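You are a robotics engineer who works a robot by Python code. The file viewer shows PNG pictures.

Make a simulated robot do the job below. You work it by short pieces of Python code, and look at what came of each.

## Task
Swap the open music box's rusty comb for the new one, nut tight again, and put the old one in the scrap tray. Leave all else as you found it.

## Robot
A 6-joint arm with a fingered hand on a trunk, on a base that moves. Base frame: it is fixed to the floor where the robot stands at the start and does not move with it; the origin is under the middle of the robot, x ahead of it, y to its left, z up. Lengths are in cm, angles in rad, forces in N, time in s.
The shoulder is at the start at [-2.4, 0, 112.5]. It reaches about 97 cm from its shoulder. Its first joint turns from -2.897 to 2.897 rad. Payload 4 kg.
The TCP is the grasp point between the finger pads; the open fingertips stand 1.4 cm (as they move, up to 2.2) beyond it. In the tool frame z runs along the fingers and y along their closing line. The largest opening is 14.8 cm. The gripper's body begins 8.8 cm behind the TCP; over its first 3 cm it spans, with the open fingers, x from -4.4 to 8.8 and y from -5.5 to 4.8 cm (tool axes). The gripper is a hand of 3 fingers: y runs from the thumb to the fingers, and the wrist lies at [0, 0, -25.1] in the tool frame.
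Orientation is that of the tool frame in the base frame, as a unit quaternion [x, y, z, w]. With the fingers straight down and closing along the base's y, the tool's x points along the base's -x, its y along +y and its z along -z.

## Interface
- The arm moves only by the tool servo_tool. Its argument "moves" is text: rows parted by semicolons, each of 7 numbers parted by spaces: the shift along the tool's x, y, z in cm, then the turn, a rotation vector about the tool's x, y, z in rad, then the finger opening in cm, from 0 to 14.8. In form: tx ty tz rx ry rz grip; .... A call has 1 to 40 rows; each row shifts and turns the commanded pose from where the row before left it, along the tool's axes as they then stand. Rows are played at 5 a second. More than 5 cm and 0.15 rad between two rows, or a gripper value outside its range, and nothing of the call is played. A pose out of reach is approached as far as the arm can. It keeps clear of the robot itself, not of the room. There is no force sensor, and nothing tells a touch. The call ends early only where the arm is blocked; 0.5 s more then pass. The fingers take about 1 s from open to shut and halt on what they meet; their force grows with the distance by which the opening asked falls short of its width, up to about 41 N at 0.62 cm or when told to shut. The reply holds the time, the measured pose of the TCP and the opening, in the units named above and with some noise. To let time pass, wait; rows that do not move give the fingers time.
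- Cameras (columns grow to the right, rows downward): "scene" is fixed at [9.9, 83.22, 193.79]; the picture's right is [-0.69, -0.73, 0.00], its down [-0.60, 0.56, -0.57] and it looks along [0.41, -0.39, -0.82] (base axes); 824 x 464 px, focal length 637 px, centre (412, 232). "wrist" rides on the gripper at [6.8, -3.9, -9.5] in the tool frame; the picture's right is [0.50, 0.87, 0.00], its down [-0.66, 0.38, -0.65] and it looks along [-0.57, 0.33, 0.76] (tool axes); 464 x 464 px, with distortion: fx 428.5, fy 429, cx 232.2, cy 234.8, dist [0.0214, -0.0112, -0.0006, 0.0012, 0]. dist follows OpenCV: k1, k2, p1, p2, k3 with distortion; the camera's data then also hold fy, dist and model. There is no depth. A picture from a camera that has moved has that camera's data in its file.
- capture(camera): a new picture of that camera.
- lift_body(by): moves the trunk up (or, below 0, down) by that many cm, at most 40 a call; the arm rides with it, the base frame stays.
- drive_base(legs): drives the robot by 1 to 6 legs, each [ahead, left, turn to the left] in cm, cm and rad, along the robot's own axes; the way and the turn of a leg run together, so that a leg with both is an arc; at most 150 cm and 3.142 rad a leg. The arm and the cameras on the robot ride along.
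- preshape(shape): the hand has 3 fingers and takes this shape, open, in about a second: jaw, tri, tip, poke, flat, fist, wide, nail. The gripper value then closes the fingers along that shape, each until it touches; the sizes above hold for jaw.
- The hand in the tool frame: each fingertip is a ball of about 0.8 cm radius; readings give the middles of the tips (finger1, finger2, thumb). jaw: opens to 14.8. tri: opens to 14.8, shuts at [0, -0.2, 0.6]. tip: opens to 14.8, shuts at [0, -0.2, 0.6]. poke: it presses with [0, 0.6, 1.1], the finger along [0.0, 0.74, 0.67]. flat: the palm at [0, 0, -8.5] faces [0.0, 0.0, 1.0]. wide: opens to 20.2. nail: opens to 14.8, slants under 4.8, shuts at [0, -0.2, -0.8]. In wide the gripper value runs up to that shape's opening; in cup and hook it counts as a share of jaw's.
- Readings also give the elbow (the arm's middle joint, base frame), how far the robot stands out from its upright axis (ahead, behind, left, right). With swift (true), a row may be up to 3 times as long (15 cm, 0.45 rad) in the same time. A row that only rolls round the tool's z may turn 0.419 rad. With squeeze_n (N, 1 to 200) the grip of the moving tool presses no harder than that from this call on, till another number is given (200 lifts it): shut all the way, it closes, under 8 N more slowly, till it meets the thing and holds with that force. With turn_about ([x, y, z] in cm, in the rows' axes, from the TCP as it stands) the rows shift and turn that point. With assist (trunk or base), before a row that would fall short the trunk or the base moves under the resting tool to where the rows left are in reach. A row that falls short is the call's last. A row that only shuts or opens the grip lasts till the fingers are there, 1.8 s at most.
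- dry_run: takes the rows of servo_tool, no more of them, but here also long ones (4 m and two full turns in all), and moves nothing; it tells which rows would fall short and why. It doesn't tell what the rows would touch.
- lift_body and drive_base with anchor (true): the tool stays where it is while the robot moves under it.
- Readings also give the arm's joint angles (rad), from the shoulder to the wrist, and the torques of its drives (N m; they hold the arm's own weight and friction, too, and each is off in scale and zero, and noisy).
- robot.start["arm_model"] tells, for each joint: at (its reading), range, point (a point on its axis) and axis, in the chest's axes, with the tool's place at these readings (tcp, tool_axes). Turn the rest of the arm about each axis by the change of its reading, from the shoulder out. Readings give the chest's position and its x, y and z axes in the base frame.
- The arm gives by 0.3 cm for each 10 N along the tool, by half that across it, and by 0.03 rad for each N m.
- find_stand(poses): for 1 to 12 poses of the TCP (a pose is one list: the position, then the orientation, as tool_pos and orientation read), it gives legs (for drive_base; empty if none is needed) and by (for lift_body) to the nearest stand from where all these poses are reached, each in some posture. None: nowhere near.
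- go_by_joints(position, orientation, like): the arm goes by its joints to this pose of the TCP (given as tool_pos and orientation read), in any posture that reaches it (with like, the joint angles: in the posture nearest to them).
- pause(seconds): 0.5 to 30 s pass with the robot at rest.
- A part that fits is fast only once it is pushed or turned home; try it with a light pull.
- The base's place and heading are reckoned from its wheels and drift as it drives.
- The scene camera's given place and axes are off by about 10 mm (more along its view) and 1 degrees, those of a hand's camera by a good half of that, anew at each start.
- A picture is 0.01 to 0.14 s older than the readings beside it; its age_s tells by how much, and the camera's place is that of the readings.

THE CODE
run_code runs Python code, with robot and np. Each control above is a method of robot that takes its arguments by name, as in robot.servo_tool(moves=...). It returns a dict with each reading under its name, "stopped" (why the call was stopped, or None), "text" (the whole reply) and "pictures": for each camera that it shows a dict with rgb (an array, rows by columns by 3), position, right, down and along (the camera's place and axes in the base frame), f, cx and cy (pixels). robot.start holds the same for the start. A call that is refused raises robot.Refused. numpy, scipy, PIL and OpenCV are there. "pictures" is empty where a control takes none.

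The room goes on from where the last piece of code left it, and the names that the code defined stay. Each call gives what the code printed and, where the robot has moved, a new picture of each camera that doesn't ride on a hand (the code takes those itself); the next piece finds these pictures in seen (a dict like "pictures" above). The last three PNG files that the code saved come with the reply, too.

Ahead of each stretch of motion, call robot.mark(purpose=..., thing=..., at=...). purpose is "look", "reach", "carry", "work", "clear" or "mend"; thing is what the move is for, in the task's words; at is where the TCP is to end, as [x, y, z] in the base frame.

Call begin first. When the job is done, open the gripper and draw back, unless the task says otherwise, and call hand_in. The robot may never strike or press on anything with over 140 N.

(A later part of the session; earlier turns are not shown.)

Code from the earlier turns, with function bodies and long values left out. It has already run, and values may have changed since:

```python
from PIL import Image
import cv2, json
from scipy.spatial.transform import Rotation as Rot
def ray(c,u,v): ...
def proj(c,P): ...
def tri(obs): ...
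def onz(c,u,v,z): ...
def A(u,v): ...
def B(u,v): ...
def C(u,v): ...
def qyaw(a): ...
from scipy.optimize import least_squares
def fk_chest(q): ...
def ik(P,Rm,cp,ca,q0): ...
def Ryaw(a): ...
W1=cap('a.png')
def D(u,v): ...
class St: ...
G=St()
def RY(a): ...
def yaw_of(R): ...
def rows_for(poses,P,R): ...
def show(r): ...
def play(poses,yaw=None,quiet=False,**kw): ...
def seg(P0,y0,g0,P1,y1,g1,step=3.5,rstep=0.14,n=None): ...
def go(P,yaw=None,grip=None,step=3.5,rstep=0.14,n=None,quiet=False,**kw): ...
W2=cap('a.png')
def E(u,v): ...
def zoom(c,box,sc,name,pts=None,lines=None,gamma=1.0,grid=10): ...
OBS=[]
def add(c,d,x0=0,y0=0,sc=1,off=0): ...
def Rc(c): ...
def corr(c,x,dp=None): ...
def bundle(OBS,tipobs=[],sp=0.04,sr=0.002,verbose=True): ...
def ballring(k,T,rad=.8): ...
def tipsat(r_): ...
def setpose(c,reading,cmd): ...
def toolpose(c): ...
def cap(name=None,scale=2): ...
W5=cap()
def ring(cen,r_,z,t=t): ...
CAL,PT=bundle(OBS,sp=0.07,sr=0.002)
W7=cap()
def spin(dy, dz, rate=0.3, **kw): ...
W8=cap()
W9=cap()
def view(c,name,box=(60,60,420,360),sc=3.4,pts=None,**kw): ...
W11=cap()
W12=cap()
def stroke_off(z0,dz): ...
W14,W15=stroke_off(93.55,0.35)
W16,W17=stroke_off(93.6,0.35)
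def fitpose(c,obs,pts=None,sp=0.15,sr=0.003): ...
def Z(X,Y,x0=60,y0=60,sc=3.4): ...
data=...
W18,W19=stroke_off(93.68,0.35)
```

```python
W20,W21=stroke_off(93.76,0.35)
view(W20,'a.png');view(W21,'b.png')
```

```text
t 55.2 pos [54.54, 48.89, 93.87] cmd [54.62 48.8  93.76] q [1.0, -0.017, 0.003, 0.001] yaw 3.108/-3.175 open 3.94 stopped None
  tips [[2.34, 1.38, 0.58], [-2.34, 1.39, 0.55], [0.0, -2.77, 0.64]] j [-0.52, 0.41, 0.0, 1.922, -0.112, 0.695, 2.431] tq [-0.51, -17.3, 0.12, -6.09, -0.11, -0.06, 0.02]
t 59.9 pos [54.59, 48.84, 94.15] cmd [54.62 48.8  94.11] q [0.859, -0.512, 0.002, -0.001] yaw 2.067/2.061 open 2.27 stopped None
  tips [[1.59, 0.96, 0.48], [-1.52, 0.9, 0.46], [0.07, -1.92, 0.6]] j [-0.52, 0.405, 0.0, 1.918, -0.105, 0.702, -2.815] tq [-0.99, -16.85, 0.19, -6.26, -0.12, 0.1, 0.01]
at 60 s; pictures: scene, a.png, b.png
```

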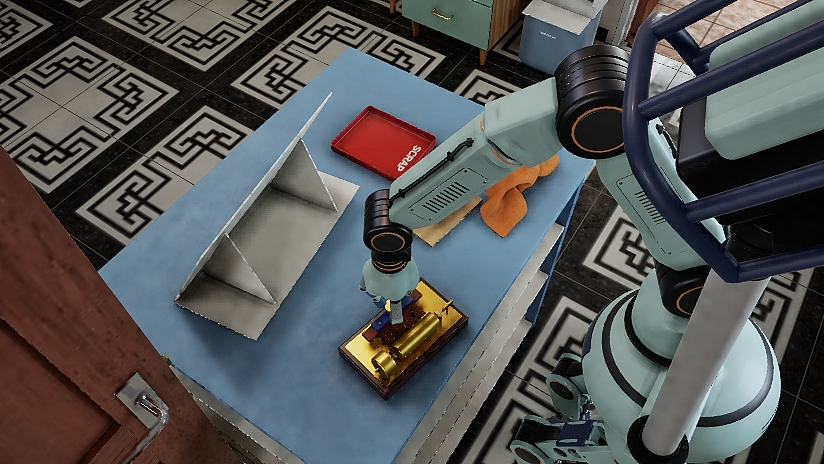

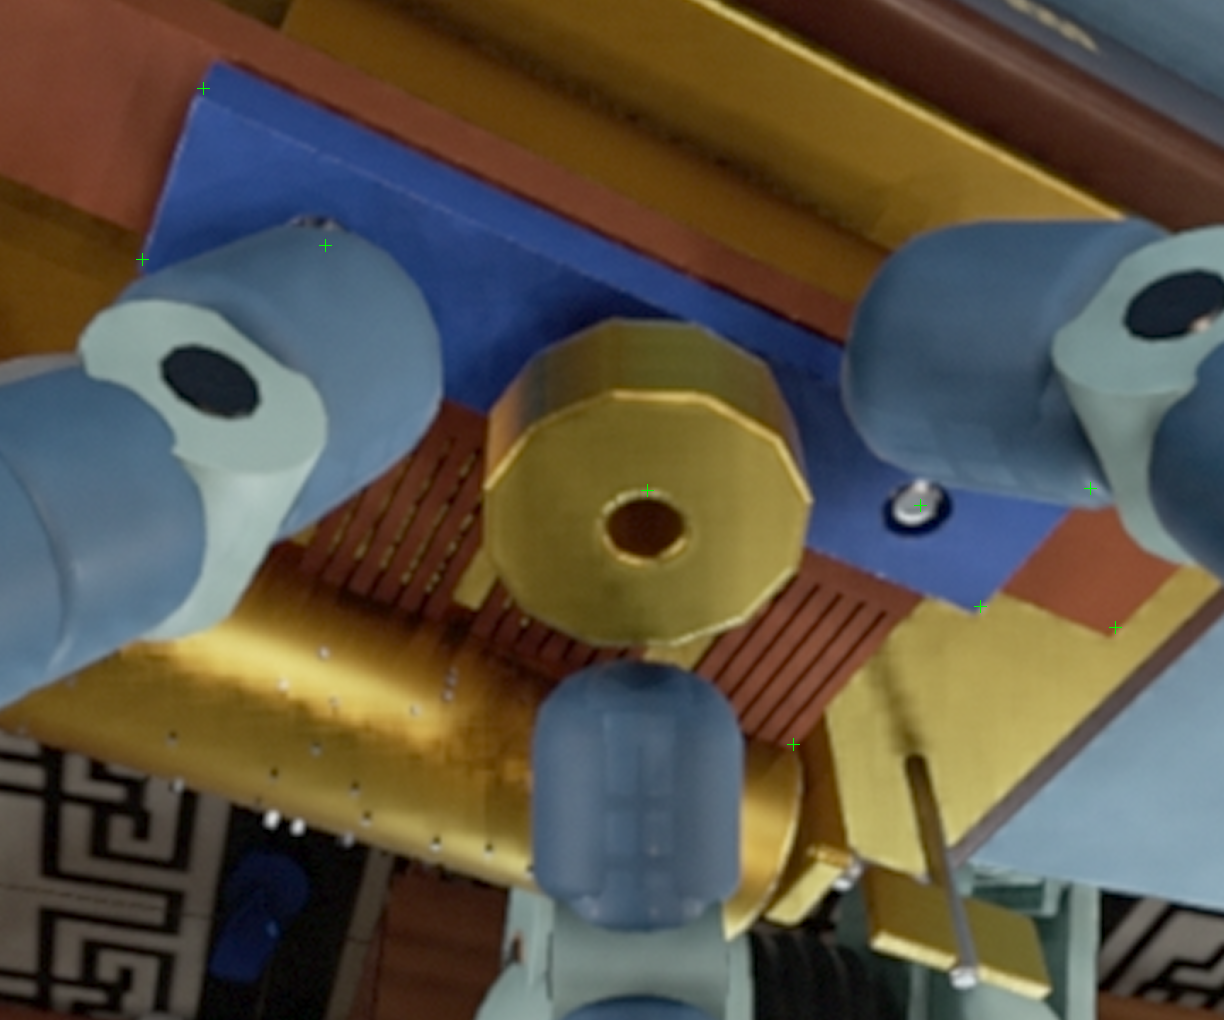

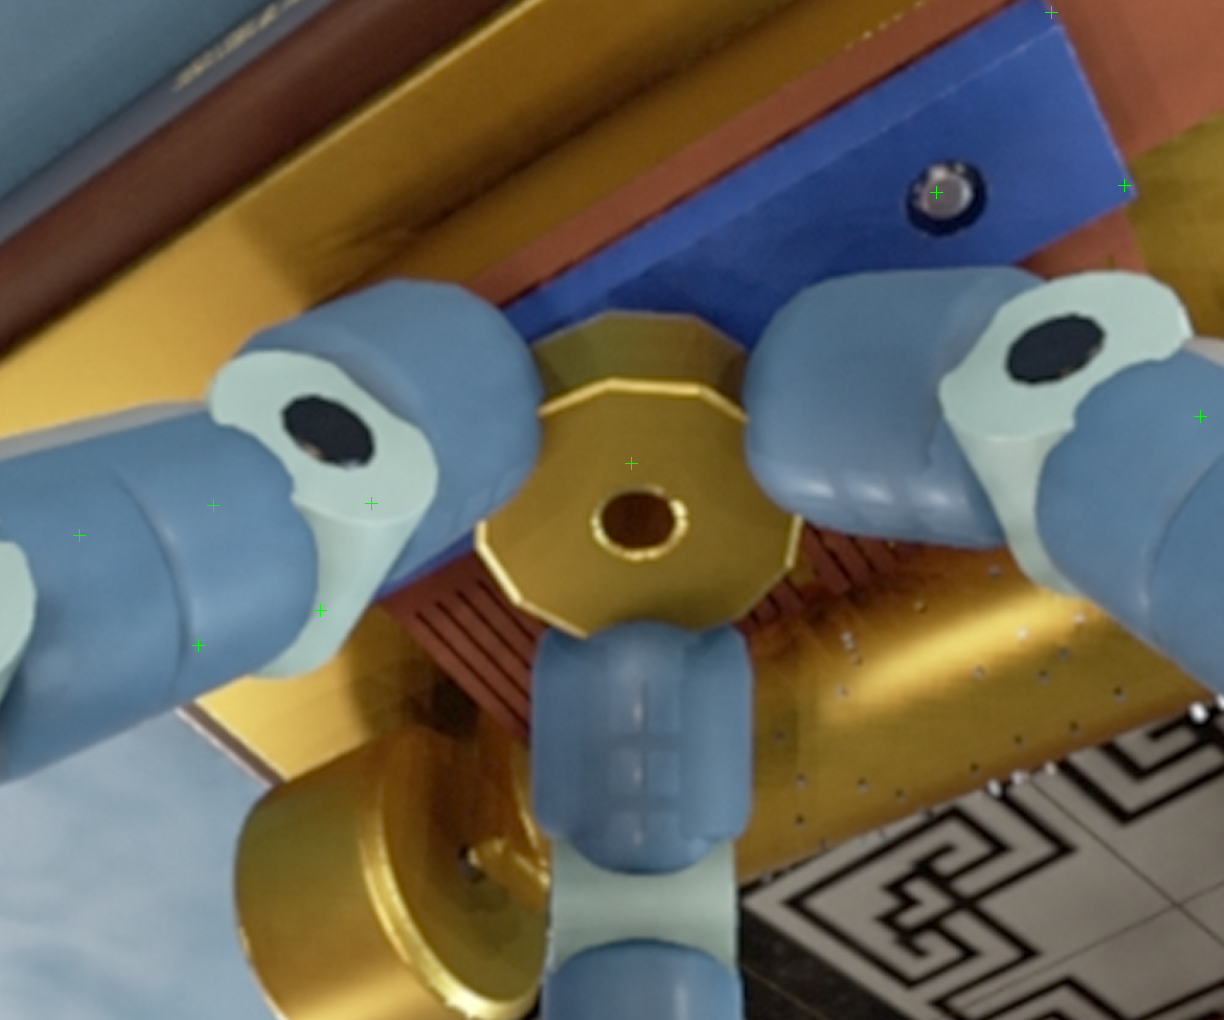

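```python
robot.mark(purpose='carry',thing='nut',at=[64.5,40.5,86.2])
y=G.yaw;P0=G.P.copy()
way=[P0+[0,0,.5],P0+[0,0,1.4],P0+[0.8,-0.6,2.4],P0+[3,-2.5,2.6],P0+[5.6,-4.8,1.6],P0+[8.0,-6.9,-0.3],np.array([64.0,40.9,91.8]),np.array([64.5,40.5,90.0])]
r=play([(w_,RY(y),0) for w_ in way],y)
W22=cap('a.png')
Image.fromarray(W8['rgb']).resize((928,928),Image.LANCZOS).save('b.png')
Image.fromarray(W11['rgb']).resize((928,928),Image.LANCZOS).save('c.png')
```

```text
t 61.7 pos [62.63, 42.13, 93.84] cmd [64.5 40.5 90. ] q [0.854, -0.52, 0.013, 0.004] yaw 2.048/2.061 open 2.29 stopped None
  tips [[1.54, 0.79, 0.51], [-1.52, 0.9, 0.46], [0.07, -1.92, 0.6]] j [-0.316, 0.449, 0.0, 1.829, -0.098, 0.733, -3.009] tq [-0.66, -18.18, 0.28, -6.23, -0.3, -0.08, 0.1]
at 62 s; pictures: scene, a.png, b.png, c.png
```

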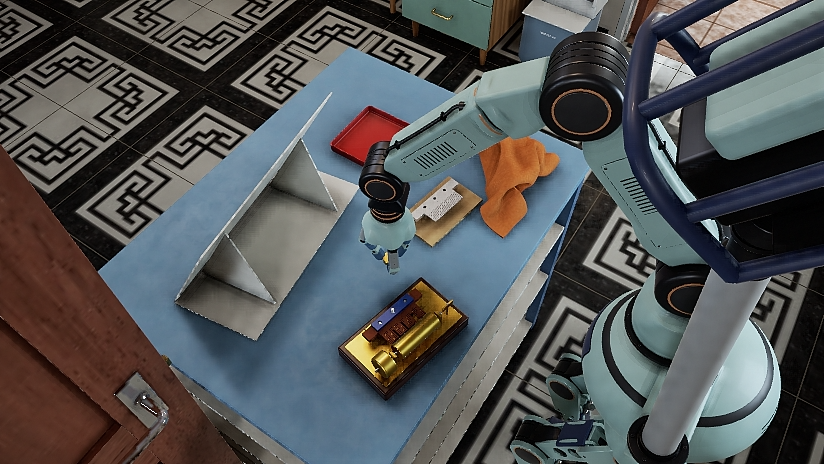

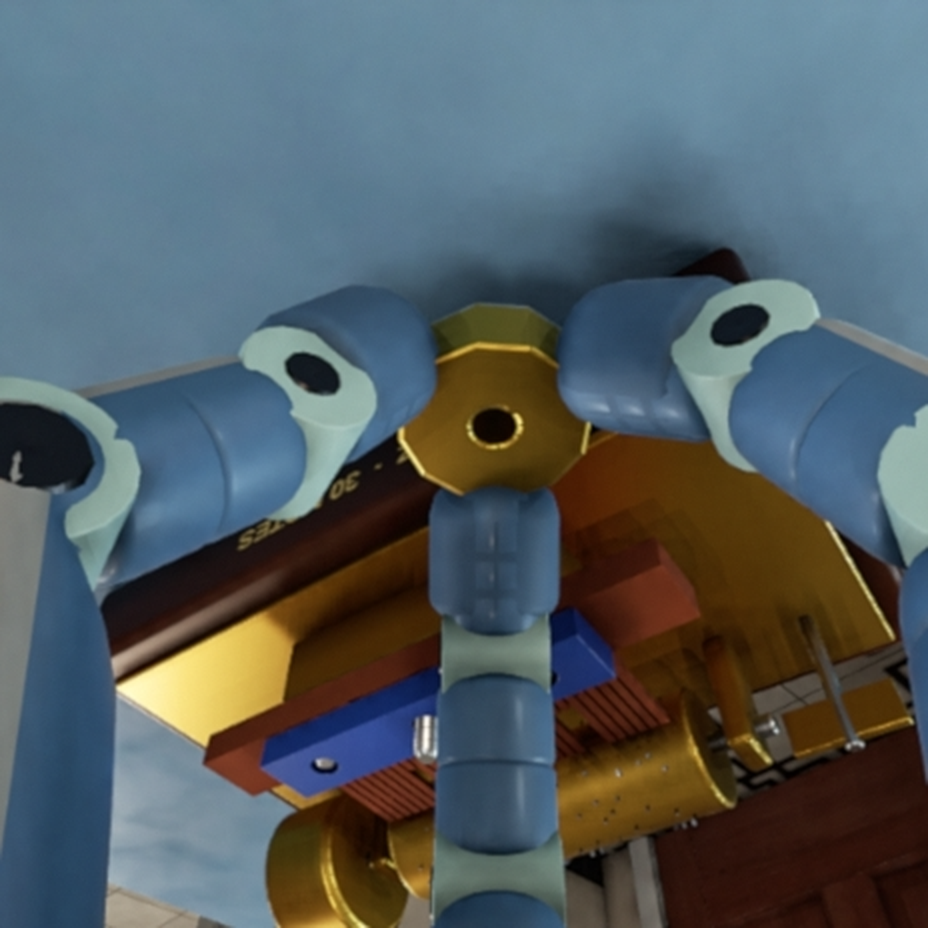

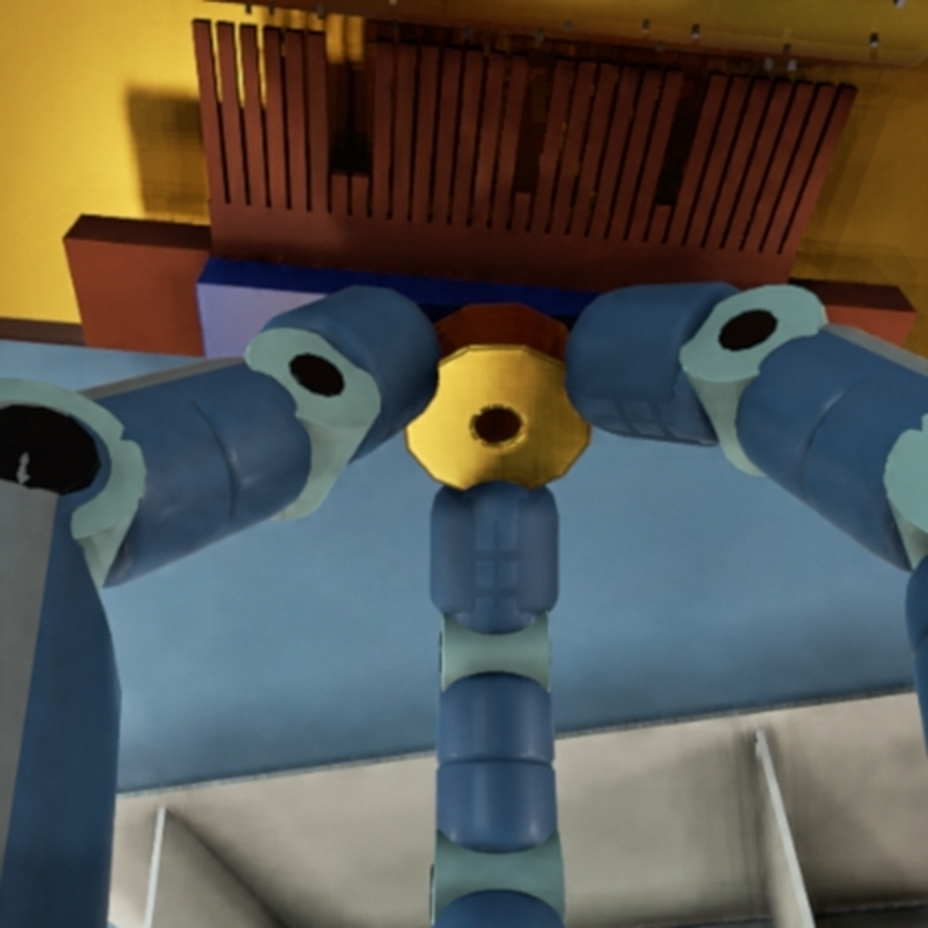

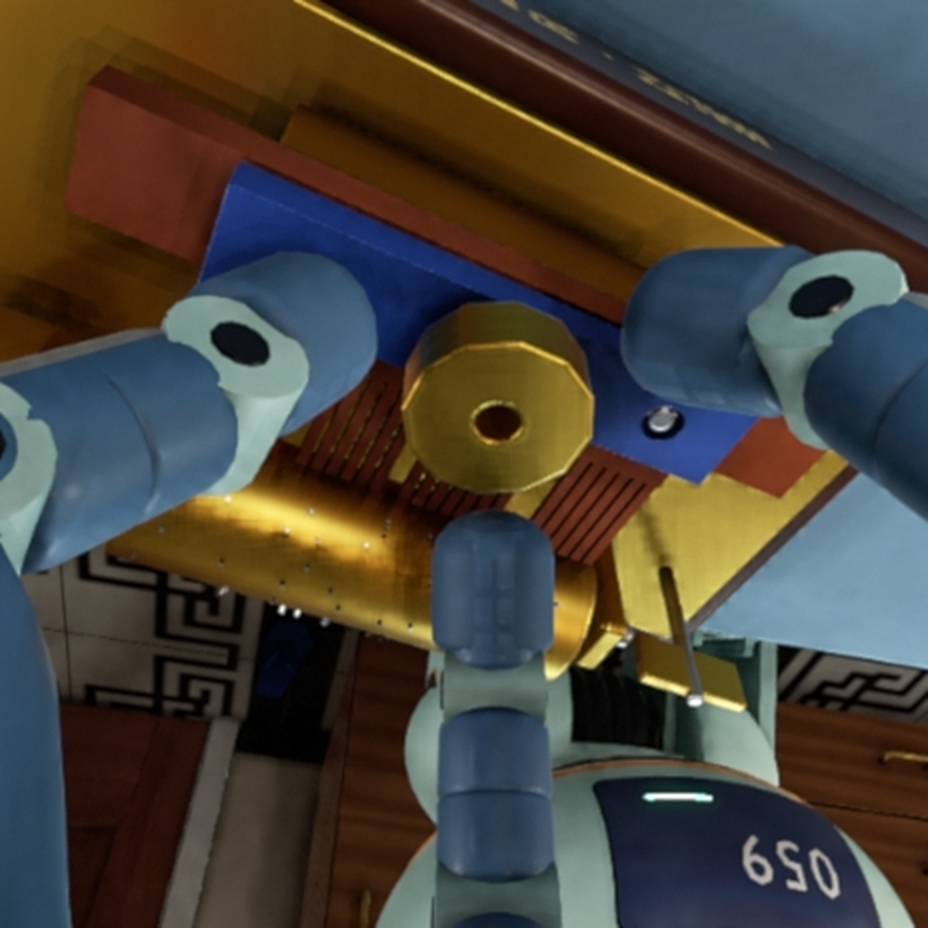

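```python
print(r['text'])
print(robot.dry_run(moves='0 0 0 0 0 0.4 0')['text'])
W22['_d']=np.zeros(3);setpose(W22,r['tool_pos'],r['tool_pos'])
view(W22,'a.png',box=(40,110,464,464),sc=3)
```

```text
clock: 61.7
tool_pos: [62.63, 42.13, 93.84]
orientation: [0.854, -0.52, 0.013, 0.004]
opening: 2.29
shape: jaw
fingertips: [[1.54, 0.79, 0.51], [-1.52, 0.9, 0.46], [0.07, -1.92, 0.6]]
joint angles: [-0.316, 0.449, 0.0, 1.829, -0.098, 0.733, -3.009]
joint torques: [-0.66, -18.18, 0.28, -6.23, -0.3, -0.08, 0.1]
elbow: [40.46, 28.41, 142.0]
out of reach, approached as far as the arm can: row 7 (row 7: joint 6 at its end (1 is at the shoulder); short by 2.8 cm and 0.017 rad)
joints allow a turn about the tool's z of: [5.934, 0.0]
trunk travel left (down, up): [-27.5, 4.2]
robot x, y, heading: [21.47, 17.56, 0.224]
stands out: [52.9, 27.8, 35.3, 26.0]
chest position: [16.52, 16.71, 112.96]
chest axes: [[0.9661, 0.2219, -0.132], [-0.2238, 0.9746, -0.0001], [0.1286, 0.0296, 0.9912]]
every row is in reach
fingertips at the last pose, as now bent (base frame): [[61.8, 40.5, 93.5], [61.5, 43.5, 93.4], [64.4, 42.3, 93.4]]
at 62 s; pictures: scene, a.png
```

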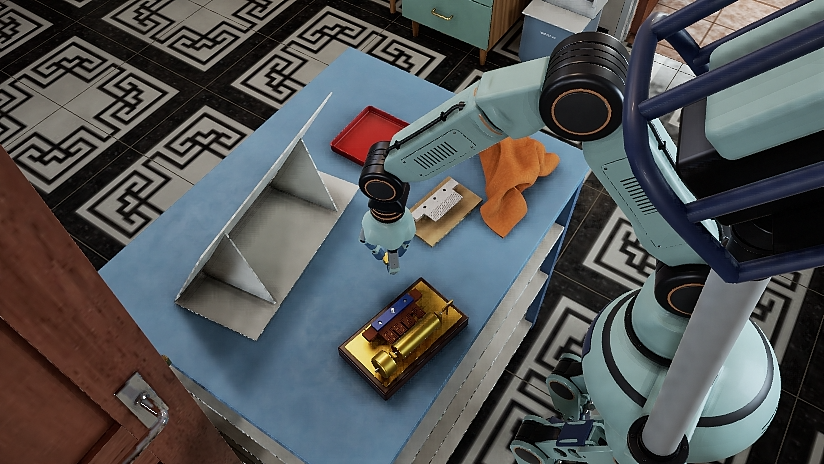

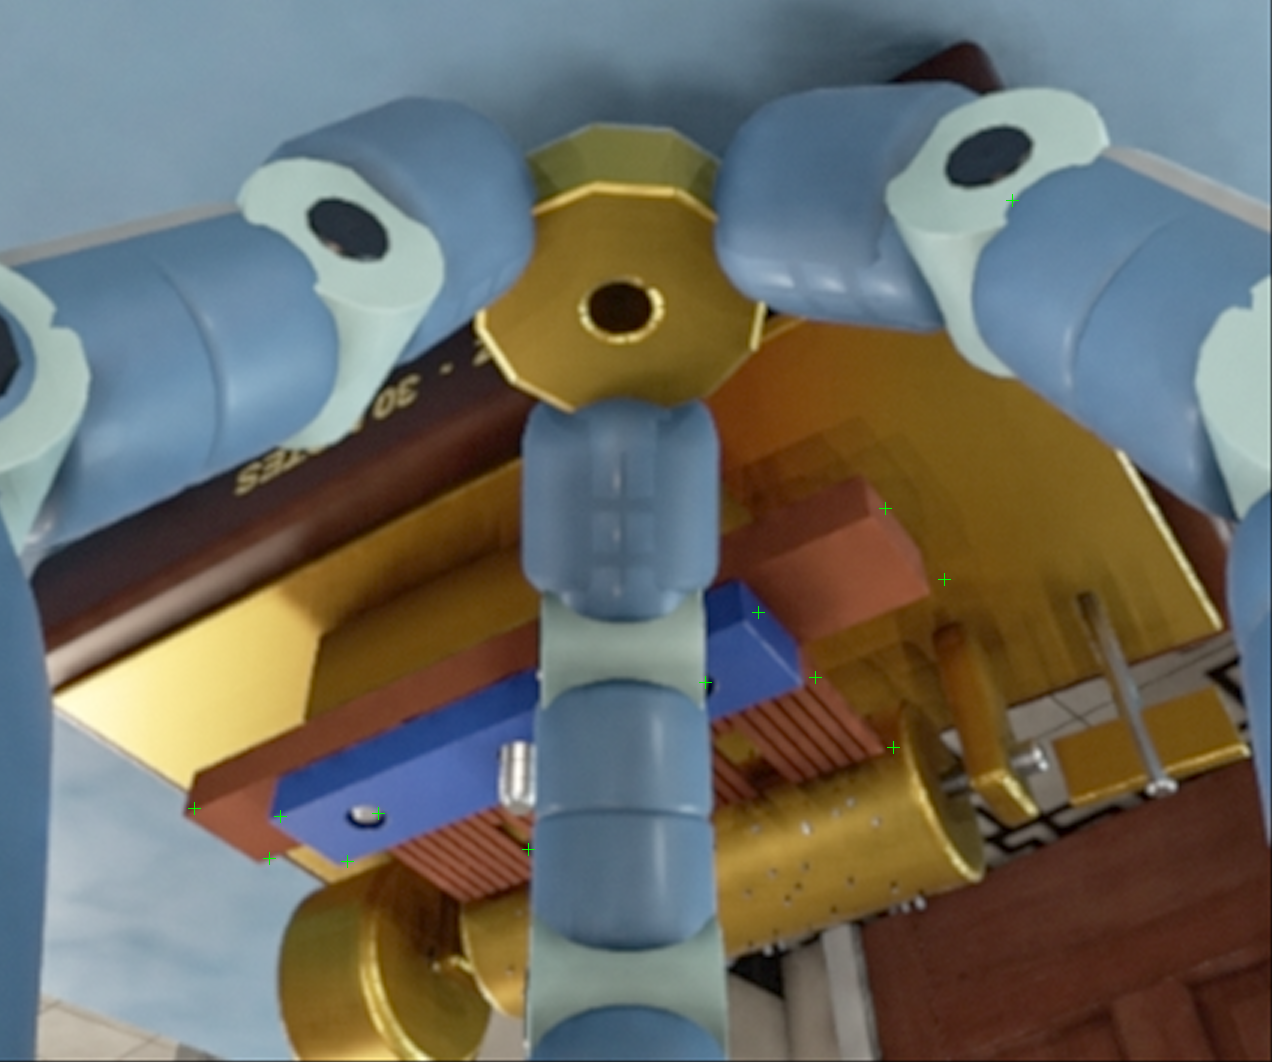

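```python
import re
def dtips(mv):
    t=robot.dry_run(moves=mv)['text']
    m=re.search(r'base frame\): (\[\[.*\]\])',t)
    return np.array(json.loads(m.group(1))) if m else t
for mv in ['0 0 0 0 0 0 0','100 0 0 0 0 0 0','0 0 -100 0 0 0 0']:
    print(dtips(mv))
add(W22,dict(eRB=(870,517),eRF=(930,592),bRB=(744,622),bRF=(803,684),hL=(366,817),bLB=(271,821),bLF=(336,865),eLB=(183,815),eLF=(259,864),tR=(883,751)),40,110,3)
add(W7,dict(bLF=(189,108),hL=(390,161),hR=(845,597),bRF=(853,709),bRB=(990,631),eRB=(1081,683),eRF=(940,760)),60,60,3.4)
add(W9,dict(hR=(950,215),bRB=(1067,33),bRF=(1150,213)),60,60,3.4)
add(W11,dict(bLB=(184,110),hR=(921,514),bRF=(985,618),eRF=(1122,641),tR=(800,757)),60,60,3.4)
add(W8,dict(bRF=(130,277)),60,60,3.4)
add(W8,dict(eRF=(63,238),eLF=(917,313),tR=(193,25)),0,0,2,-.25)
CAL,PT=bundle(OBS,sp=0.07,sr=0.002)
view(W11,'a.png',box=(200,0,464,160),sc=4)
view(W9,'b.png',box=(0,0,264,200),sc=4)
```

```text
[[62.5 40.3 93.5]
 [61.  43.  93.4]
 [64.2 43.  93.3]]
[[108.6 -48.4  95.8]
 [107.1 -45.7  95.7]
 [110.2 -45.7  95.7]]
[[ 60.9  42.1 193.4]
 [ 59.4  44.8 193.4]
 [ 62.6  44.8 193.3]]
cal [-0.4079 -0.1919  0.0642  0.004  -0.0053  0.0053] sd [0.0599 0.0586 0.4966 0.002  0.0022 0.0046] rms px 0.24352815682793771
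[[-0.03  -0.076  0.028 -0.002  0.     0.   ]
 [ 0.129  0.03  -0.044  0.    -0.001  0.002]
 [-0.03   0.035 -0.016 -0.     0.    -0.001]
 [-0.001  0.028 -0.05   0.002 -0.     0.003]
 [-0.005  0.001  0.071 -0.001  0.001 -0.002]
 [-0.015 -0.075 -0.055 -0.001  0.     0.001]
 [-0.025  0.042  0.043 -0.001 -0.    -0.002]
 [-0.046  0.046 -0.044  0.    -0.    -0.   ]
 [ 0.013 -0.006  0.017  0.    -0.     0.   ]
 [ 0.011 -0.026  0.05   0.001 -0.    -0.002]]
bLB [55.43 53.39 91.51]
bLF [53.69 53.39 91.49]
bRB [55.63 44.29 91.48]
bRF [53.86 44.25 91.46]
cNL [63.13 30.06 84.5 ]
cNR [64.24 13.32 84.78]
eLB [55.48 55.59 90.67]
eLF [53.5  55.56 90.67]
eRB [55.73 42.13 90.65]
eRF [53.79 42.06 90.64]
hL [54.57 52.01 91.46]
hR [54.71 45.65 91.46]
nut [54.64 48.84 93.17]
pRB [57.33 38.84 87.58]
tR [50.52 44.33 90.7 ]
at 62 s; pictures: scene, a.png, b.png
```

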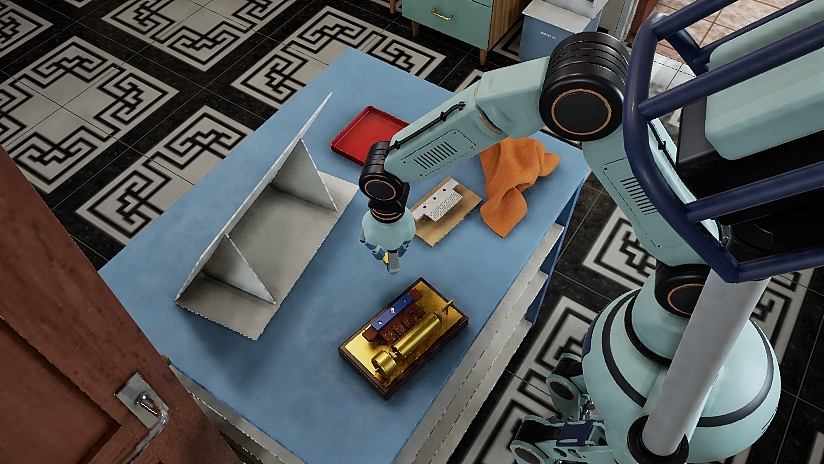

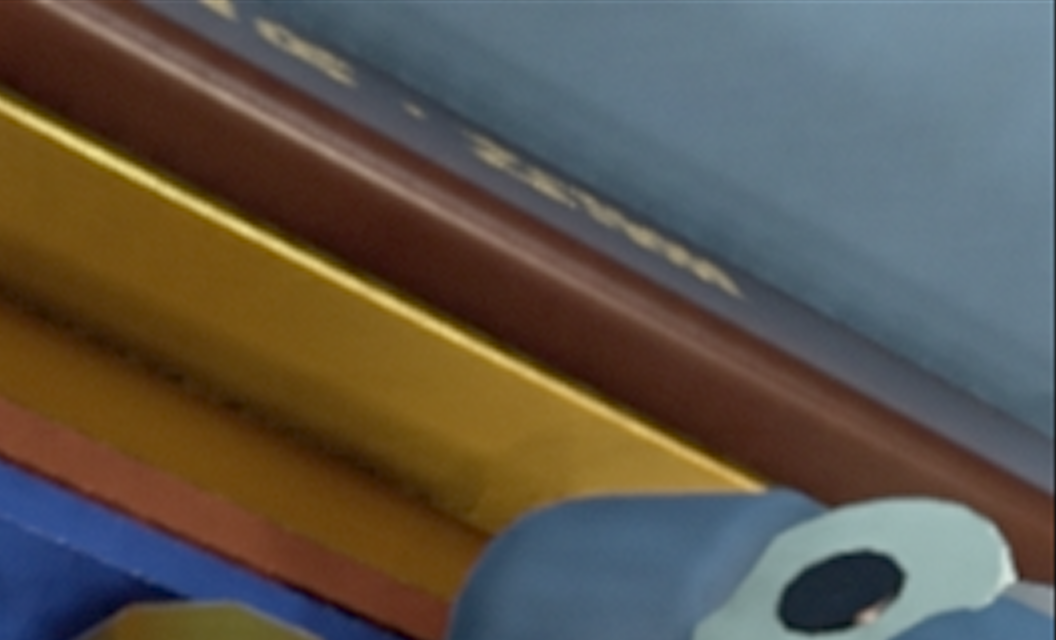

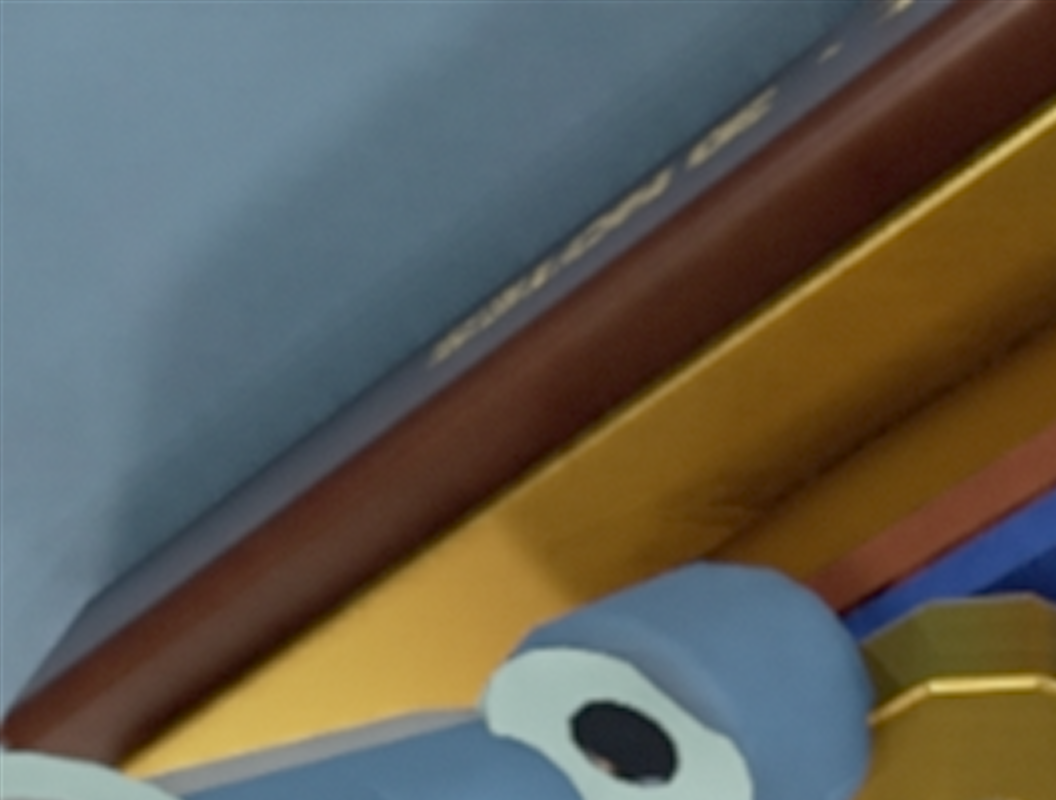

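```python
def sync(verbose=True):
    rng=np.random.default_rng(0);T=[];Q=[]
    for i in range(14):
        t=rng.normal(size=3);t=t/np.linalg.norm(t)*(90+10*rng.random());t=t.round(2)
        for sg in (1,-1):
            d=dtips('%.2f %.2f %.2f 0 0 0 %.2f'%(*(sg*t),G.grip))
            if isinstance(d,str): continue
            T.append(sg*t);Q.append(d.mean(0))
    T=np.array(T);Q=np.array(Q)
    Rr,_=Rot.align_vectors(Q-Q.mean(0),T-T.mean(0))
    cen=(Q-Rr.apply(T)).mean(0);P=cen-Rr.apply(np.mean(G.last['fingertips'],0))
    if verbose: print('sync',P.round(3),Rr.as_quat().round(4),'was',G.P.round(3),G.R.as_quat().round(4))
    return P,Rr
P_,R_=sync()
G.P,G.R=P_,R_;G.yaw=yaw_of(R_);print(G.yaw)
ud=PT['hL']-PT['hR'];ud[2]=0;ud/=np.linalg.norm(ud);vd=np.array([-ud[1],ud[0],0]);print(ud,vd)
LO=[(W11,200+X/4,Y/4) for X,Y in [(285,0),(700,245),(1052,442)]]+[(W9,X/4,Y/4) for X,Y in [(87,603),(480,300),(868,0)]]+[(W22,40+X/3,110+Y/3) for X,Y in [(893,80),(955,43),(38,562)]]
def f(x):
    Q=PT['nut']*[1,1,0]+vd*x[0]+[0,0,x[1]];res=[]
    for c,u,v in LO:
        o,d=ray(corr(c,CAL),u,v);n=np.cross(d,ud);res.append((Q-o)@n/np.linalg.norm(n))
    return res
q=least_squares(f,[-3.5,84.3]);print(q.x,q.fun.round(2))
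k1=corr(W1,CAL);k8=corr(W8,CAL);k2=corr(W2,CAL)
print('stand rib foot',tri([(k1,196/2,645/2),(k8,760/2,732/2)]),tri([(k2,651/2,695/2),(k8,162/2,808/2)]))
k=corr(W22,CAL);o,d=ray(k,40+622/3,110+310/3);o=k['Rt'].T@(o-k['P']);d=k['Rt'].T@d
print('nut top in tool at axis',o-d*(o[:2]@d[:2])/(d[:2]@d[:2]))
```

```text
sync [62.5   42.124 93.926] [ 0.8545 -0.5193  0.0115  0.0034] was [64.5 40.5 90. ] [-0.8576  0.5144  0.      0.    ]
2.049483800588179
[-0.02187592  0.99976069  0.        ] [-0.99976069 -0.02187592  0.        ]
[-3.47617586 84.60693768] [-0.1   0.04  0.11  0.01 -0.02 -0.03  0.01 -0.02  0.  ]
stand rib foot (array([75.19, 62.24, 84.36]), [0.09, 0.09]) (array([83.41, 38.67, 84.8 ]), [0.11, 0.11])
nut top in tool at axis [-0.01639759 -0.02571143  0.29962371]
at 62 s; pictures: scene
```

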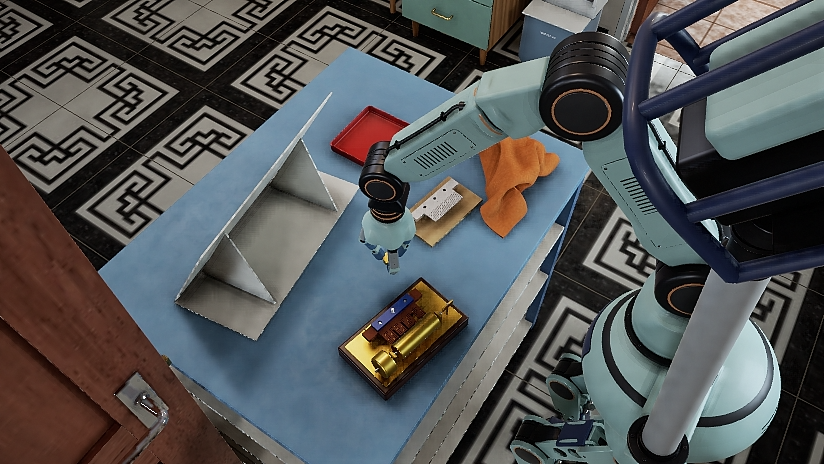

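```python
YB=np.pi/2+0.022
robot.mark(purpose='carry',thing='nut',at=[64.5,40.5,86.4])
way=[([63.5,41.3,92.5],1.93),([64.2,40.8,90.6],1.81),([64.5,40.5,88.8],1.69),([64.5,40.5,87.5],1.62),([64.5,40.5,86.9],YB),([64.5,40.5,86.6],YB),([64.5,40.5,86.4],YB)]
r=play([(np.array(w_),RY(y),0) for w_,y in way],YB)
W23=cap('a.png')
```

```text
t 63.4 pos [64.51, 40.48, 86.43] cmd [64.5 40.5 86.4] q [0.716, -0.698, -0.001, 0.0] yaw 1.596/1.593 open 2.29 stopped None
  tips [[1.54, 0.79, 0.51], [-1.64, 0.84, 0.55], [0.07, -1.92, 0.6]] j [-0.251, 0.607, 0.0, 1.803, -0.054, 0.606, -2.649] tq [-0.51, -19.53, 0.13, -5.3, -0.3, -0.1, 0.08]
at 63 s; pictures: scene, a.png
```

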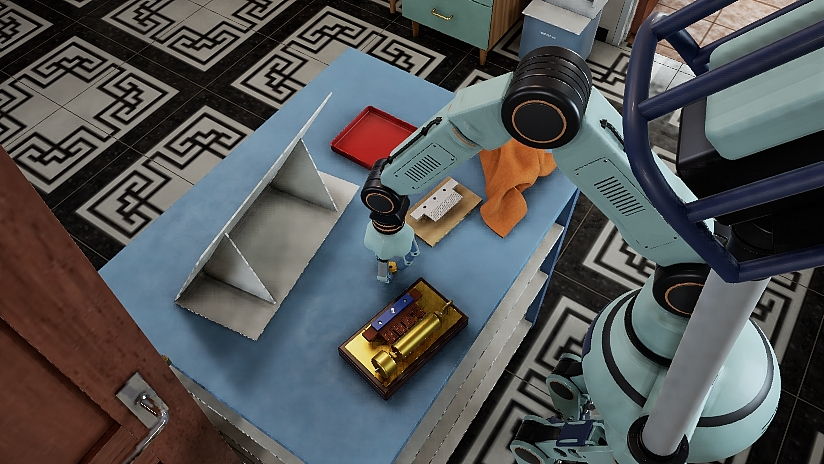

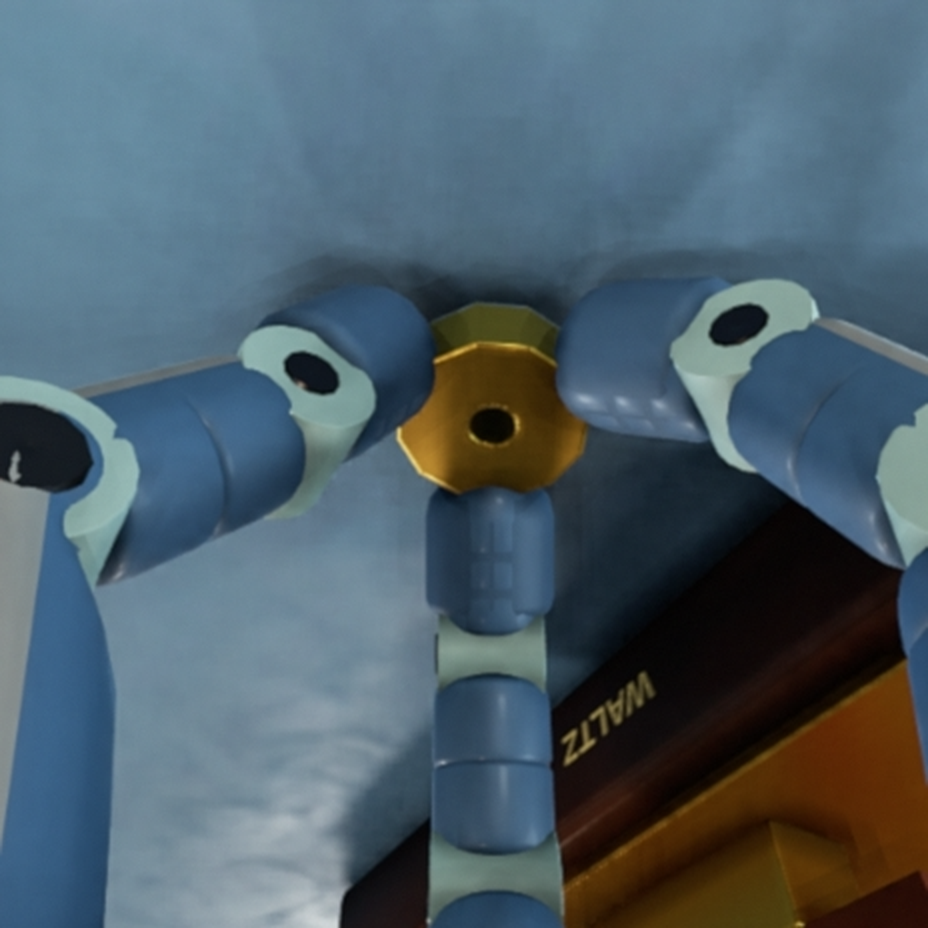

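```python
LO+=[(W23,X/2-.25,Y/2-.25) for X,Y in [(348,890),(428,822),(556,706),(785,500)]]
q=least_squares(f,[-3.5,84.3]);print(q.x,q.fun.round(2))
r=go(G.P+[0,0,-0.25],n=2)
W24=cap('a.png')
```

```text
[-3.44037075 84.44800738] [-0.11  0.03  0.1  -0.   -0.03 -0.04  0.06  0.03  0.05 -0.03  0.03 -0.02
 -0.08]
t 64.1 pos [64.6, 40.48, 86.2] cmd [64.5  40.5  86.15] q [0.716, -0.698, -0.001, 0.0] yaw 1.596/1.593 open 2.29 stopped None
  tips [[1.54, 0.79, 0.51], [-1.64, 0.84, 0.55], [0.07, -1.92, 0.6]] j [-0.25, 0.611, 0.0, 1.803, -0.054, 0.602, -2.649] tq [-0.21, -19.27, 0.42, -5.32, -0.21, -0.03, 0.1]
at 64 s; pictures: scene, a.png
```

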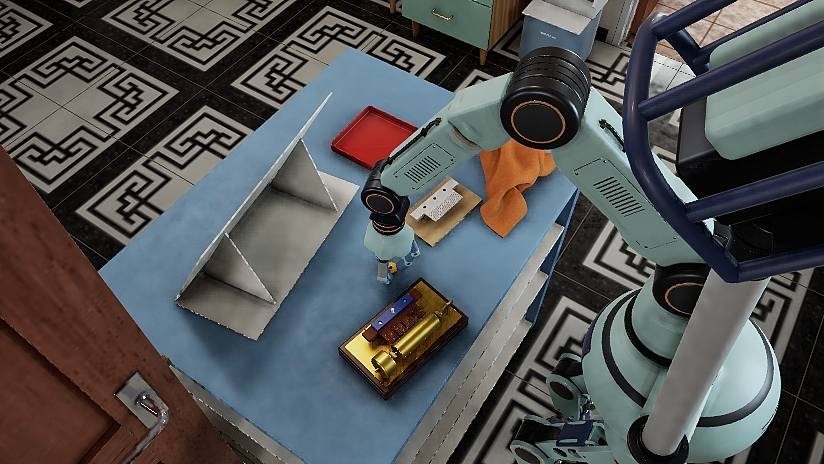

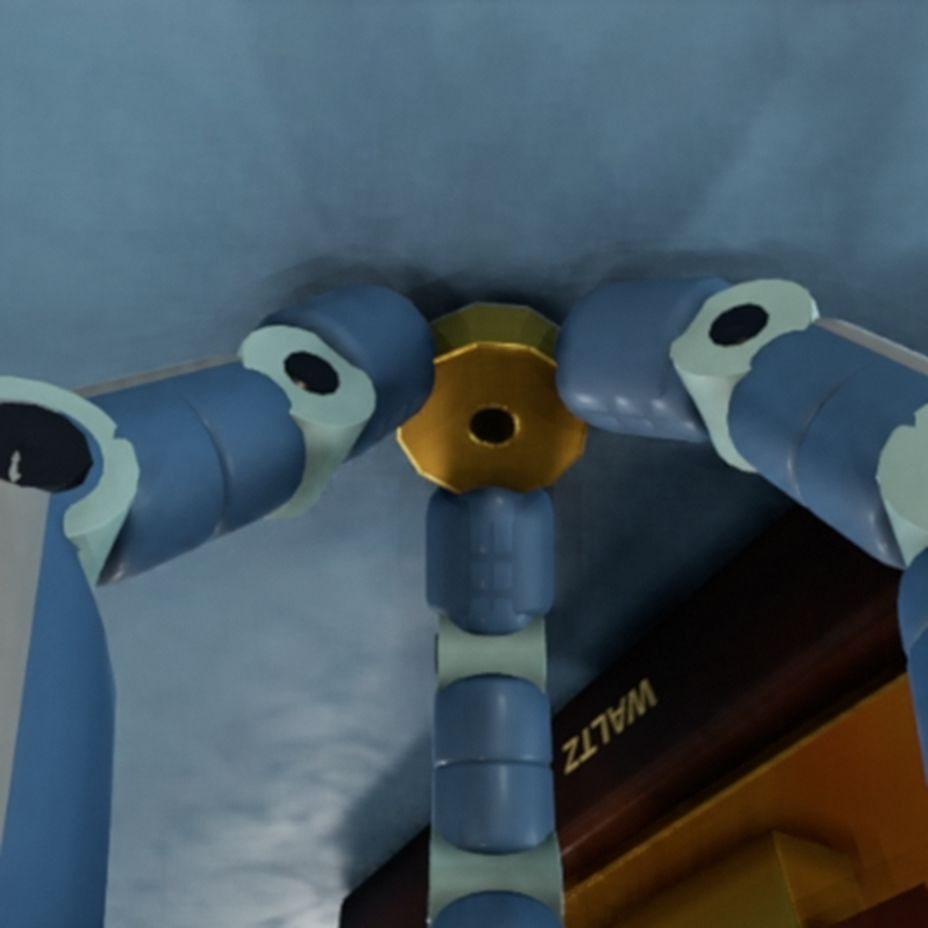

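```python
r=go(G.P+[0,0,-0.25],n=2)
W25=cap('a.png')
```

```text
t 64.7 pos [64.51, 40.48, 86.06] cmd [64.5 40.5 85.9] q [0.716, -0.698, -0.001, 0.0] yaw 1.596/1.593 open 2.29 stopped None
  tips [[1.54, 0.79, 0.51], [-1.64, 0.84, 0.55], [0.07, -1.92, 0.6]] j [-0.25, 0.614, 0.0, 1.803, -0.054, 0.599, -2.649] tq [-1.14, -18.67, 0.09, -4.66, -0.14, -0.03, 0.09]
at 65 s; pictures: scene, a.png
```

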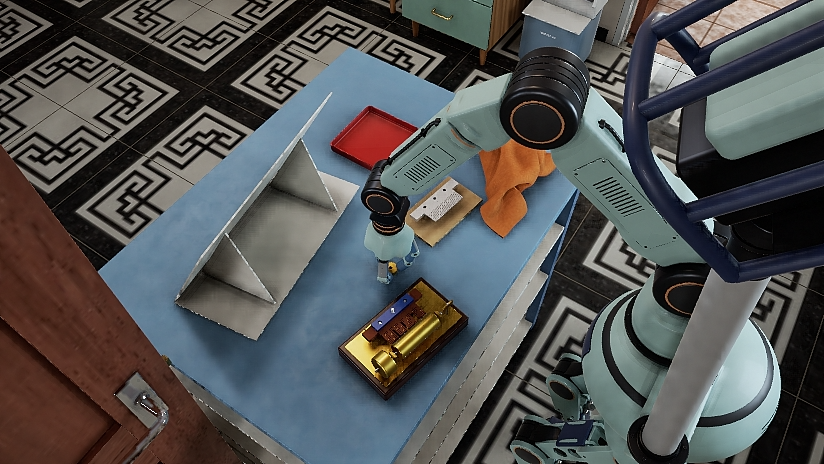

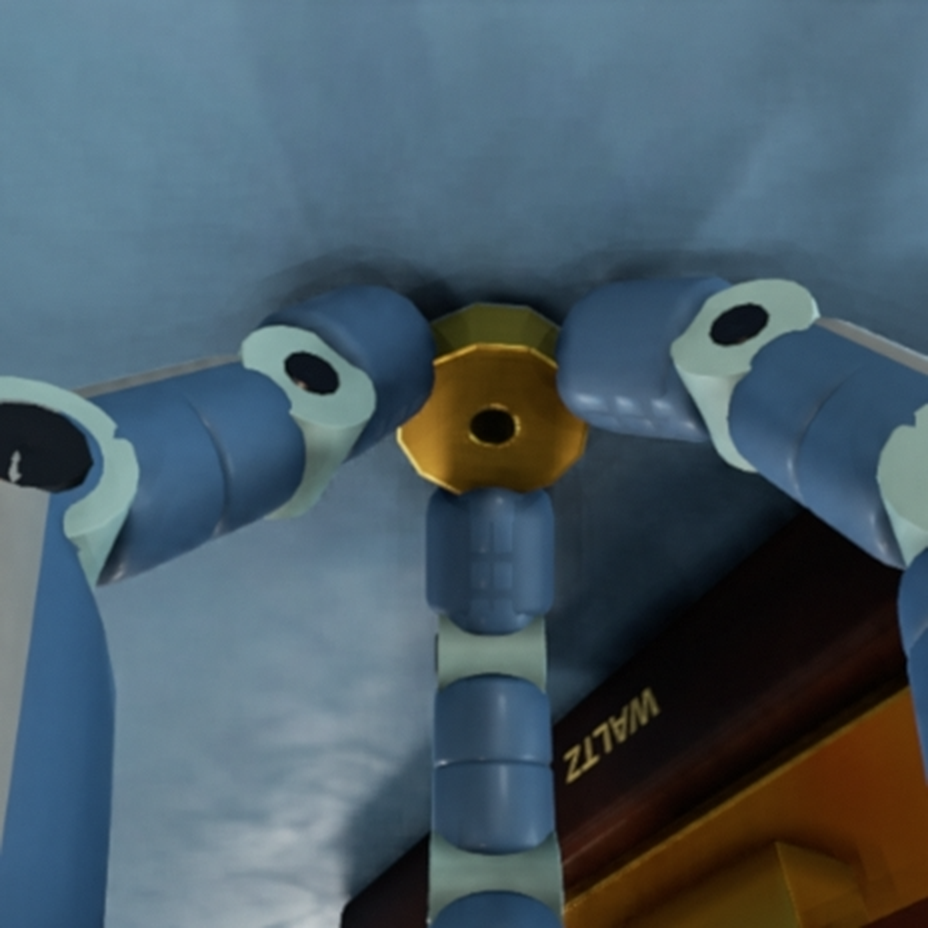

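```python
NUTP=np.array([64.52,40.48,86.0])
robot.mark(purpose='clear',thing='nut',at=[64.5,40.5,89.5])
way=[([64.5,40.5,85.95],4.5),([64.5,40.5,86.0],4.6),([64.5,40.5,87.5],4.8),([64.3,40.7,90],5.5)]
r=play([(np.array(w_),RY(YB),g) for w_,g in way],YB)
W26=cap('a.png')
robot.mark(purpose='reach',thing='clamp bar',at=[54.1,48.8,91.2])
way=[([63.2,41.6,93],7),([61,43.4,95.5],9),([58.5,45.4,96.8],11),([56.5,47,97],13)]
r=play([(np.array(w_),RY(YB),g) for w_,g in way],YB)
r=robot.preshape(shape='nail');G.last=r;G.grip=r['opening'];print(r['text'])
W27=cap('b.png')
```

```text
t 66.8 pos [64.35, 40.87, 90.04] cmd [64.3 40.7 90. ] q [0.714, -0.7, -0.001, 0.0] yaw 1.591/1.593 open 5.53 stopped None
  tips [[3.08, 1.8, 0.56], [-2.98, 1.71, 0.65], [0.07, -3.51, 0.52]] j [-0.26, 0.536, 0.0, 1.801, -0.052, 0.674, -2.637] tq [-0.17, -17.82, 0.25, -5.82, -0.1, 0.11, 0.02]
t 68.1 pos [56.57, 47.02, 97.13] cmd [56.5 47.  97. ] q [0.714, -0.7, 0.0, 0.0] yaw 1.591/1.593 open 12.2 stopped None
  tips [[6.16, 3.61, 0.62], [-6.31, 3.58, 0.61], [-0.04, -7.15, 0.59]] j [-0.468, 0.354, 0.0, 1.887, -0.087, 0.782, -2.41] tq [-0.39, -15.54, 0.31, -6.42, -0.18, 0.12, 0.05]
clock: 69.0
tool_pos: [56.6, 47.0, 97.11]
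orientation: [0.714, -0.7, -0.001, 0.0]
opening: 14.77
shape: nail
fingertips: [[7.09, 4.06, 0.62], [-7.26, 4.15, 0.59], [0.02, -8.23, 0.65]]
joint angles: [-0.466, 0.356, 0.0, 1.887, -0.082, 0.782, -2.416]
joint torques: [-0.7, -16.2, 0.18, -6.21, -0.23, 0.04, 0.08]
elbow: [36.59, 28.9, 144.04]
trunk travel left (down, up): [-27.5, 4.2]
robot x, y, heading: [21.47, 17.56, 0.224]
stands out: [49.5, 27.8, 35.3, 26.0]
chest position: [16.55, 16.71, 112.96]
chest axes: [[0.9661, 0.2219, -0.1322], [-0.2238, 0.9746, 0.0], [0.1289, 0.0296, 0.9912]]
at 69 s; pictures: scene, a.png, b.png
```

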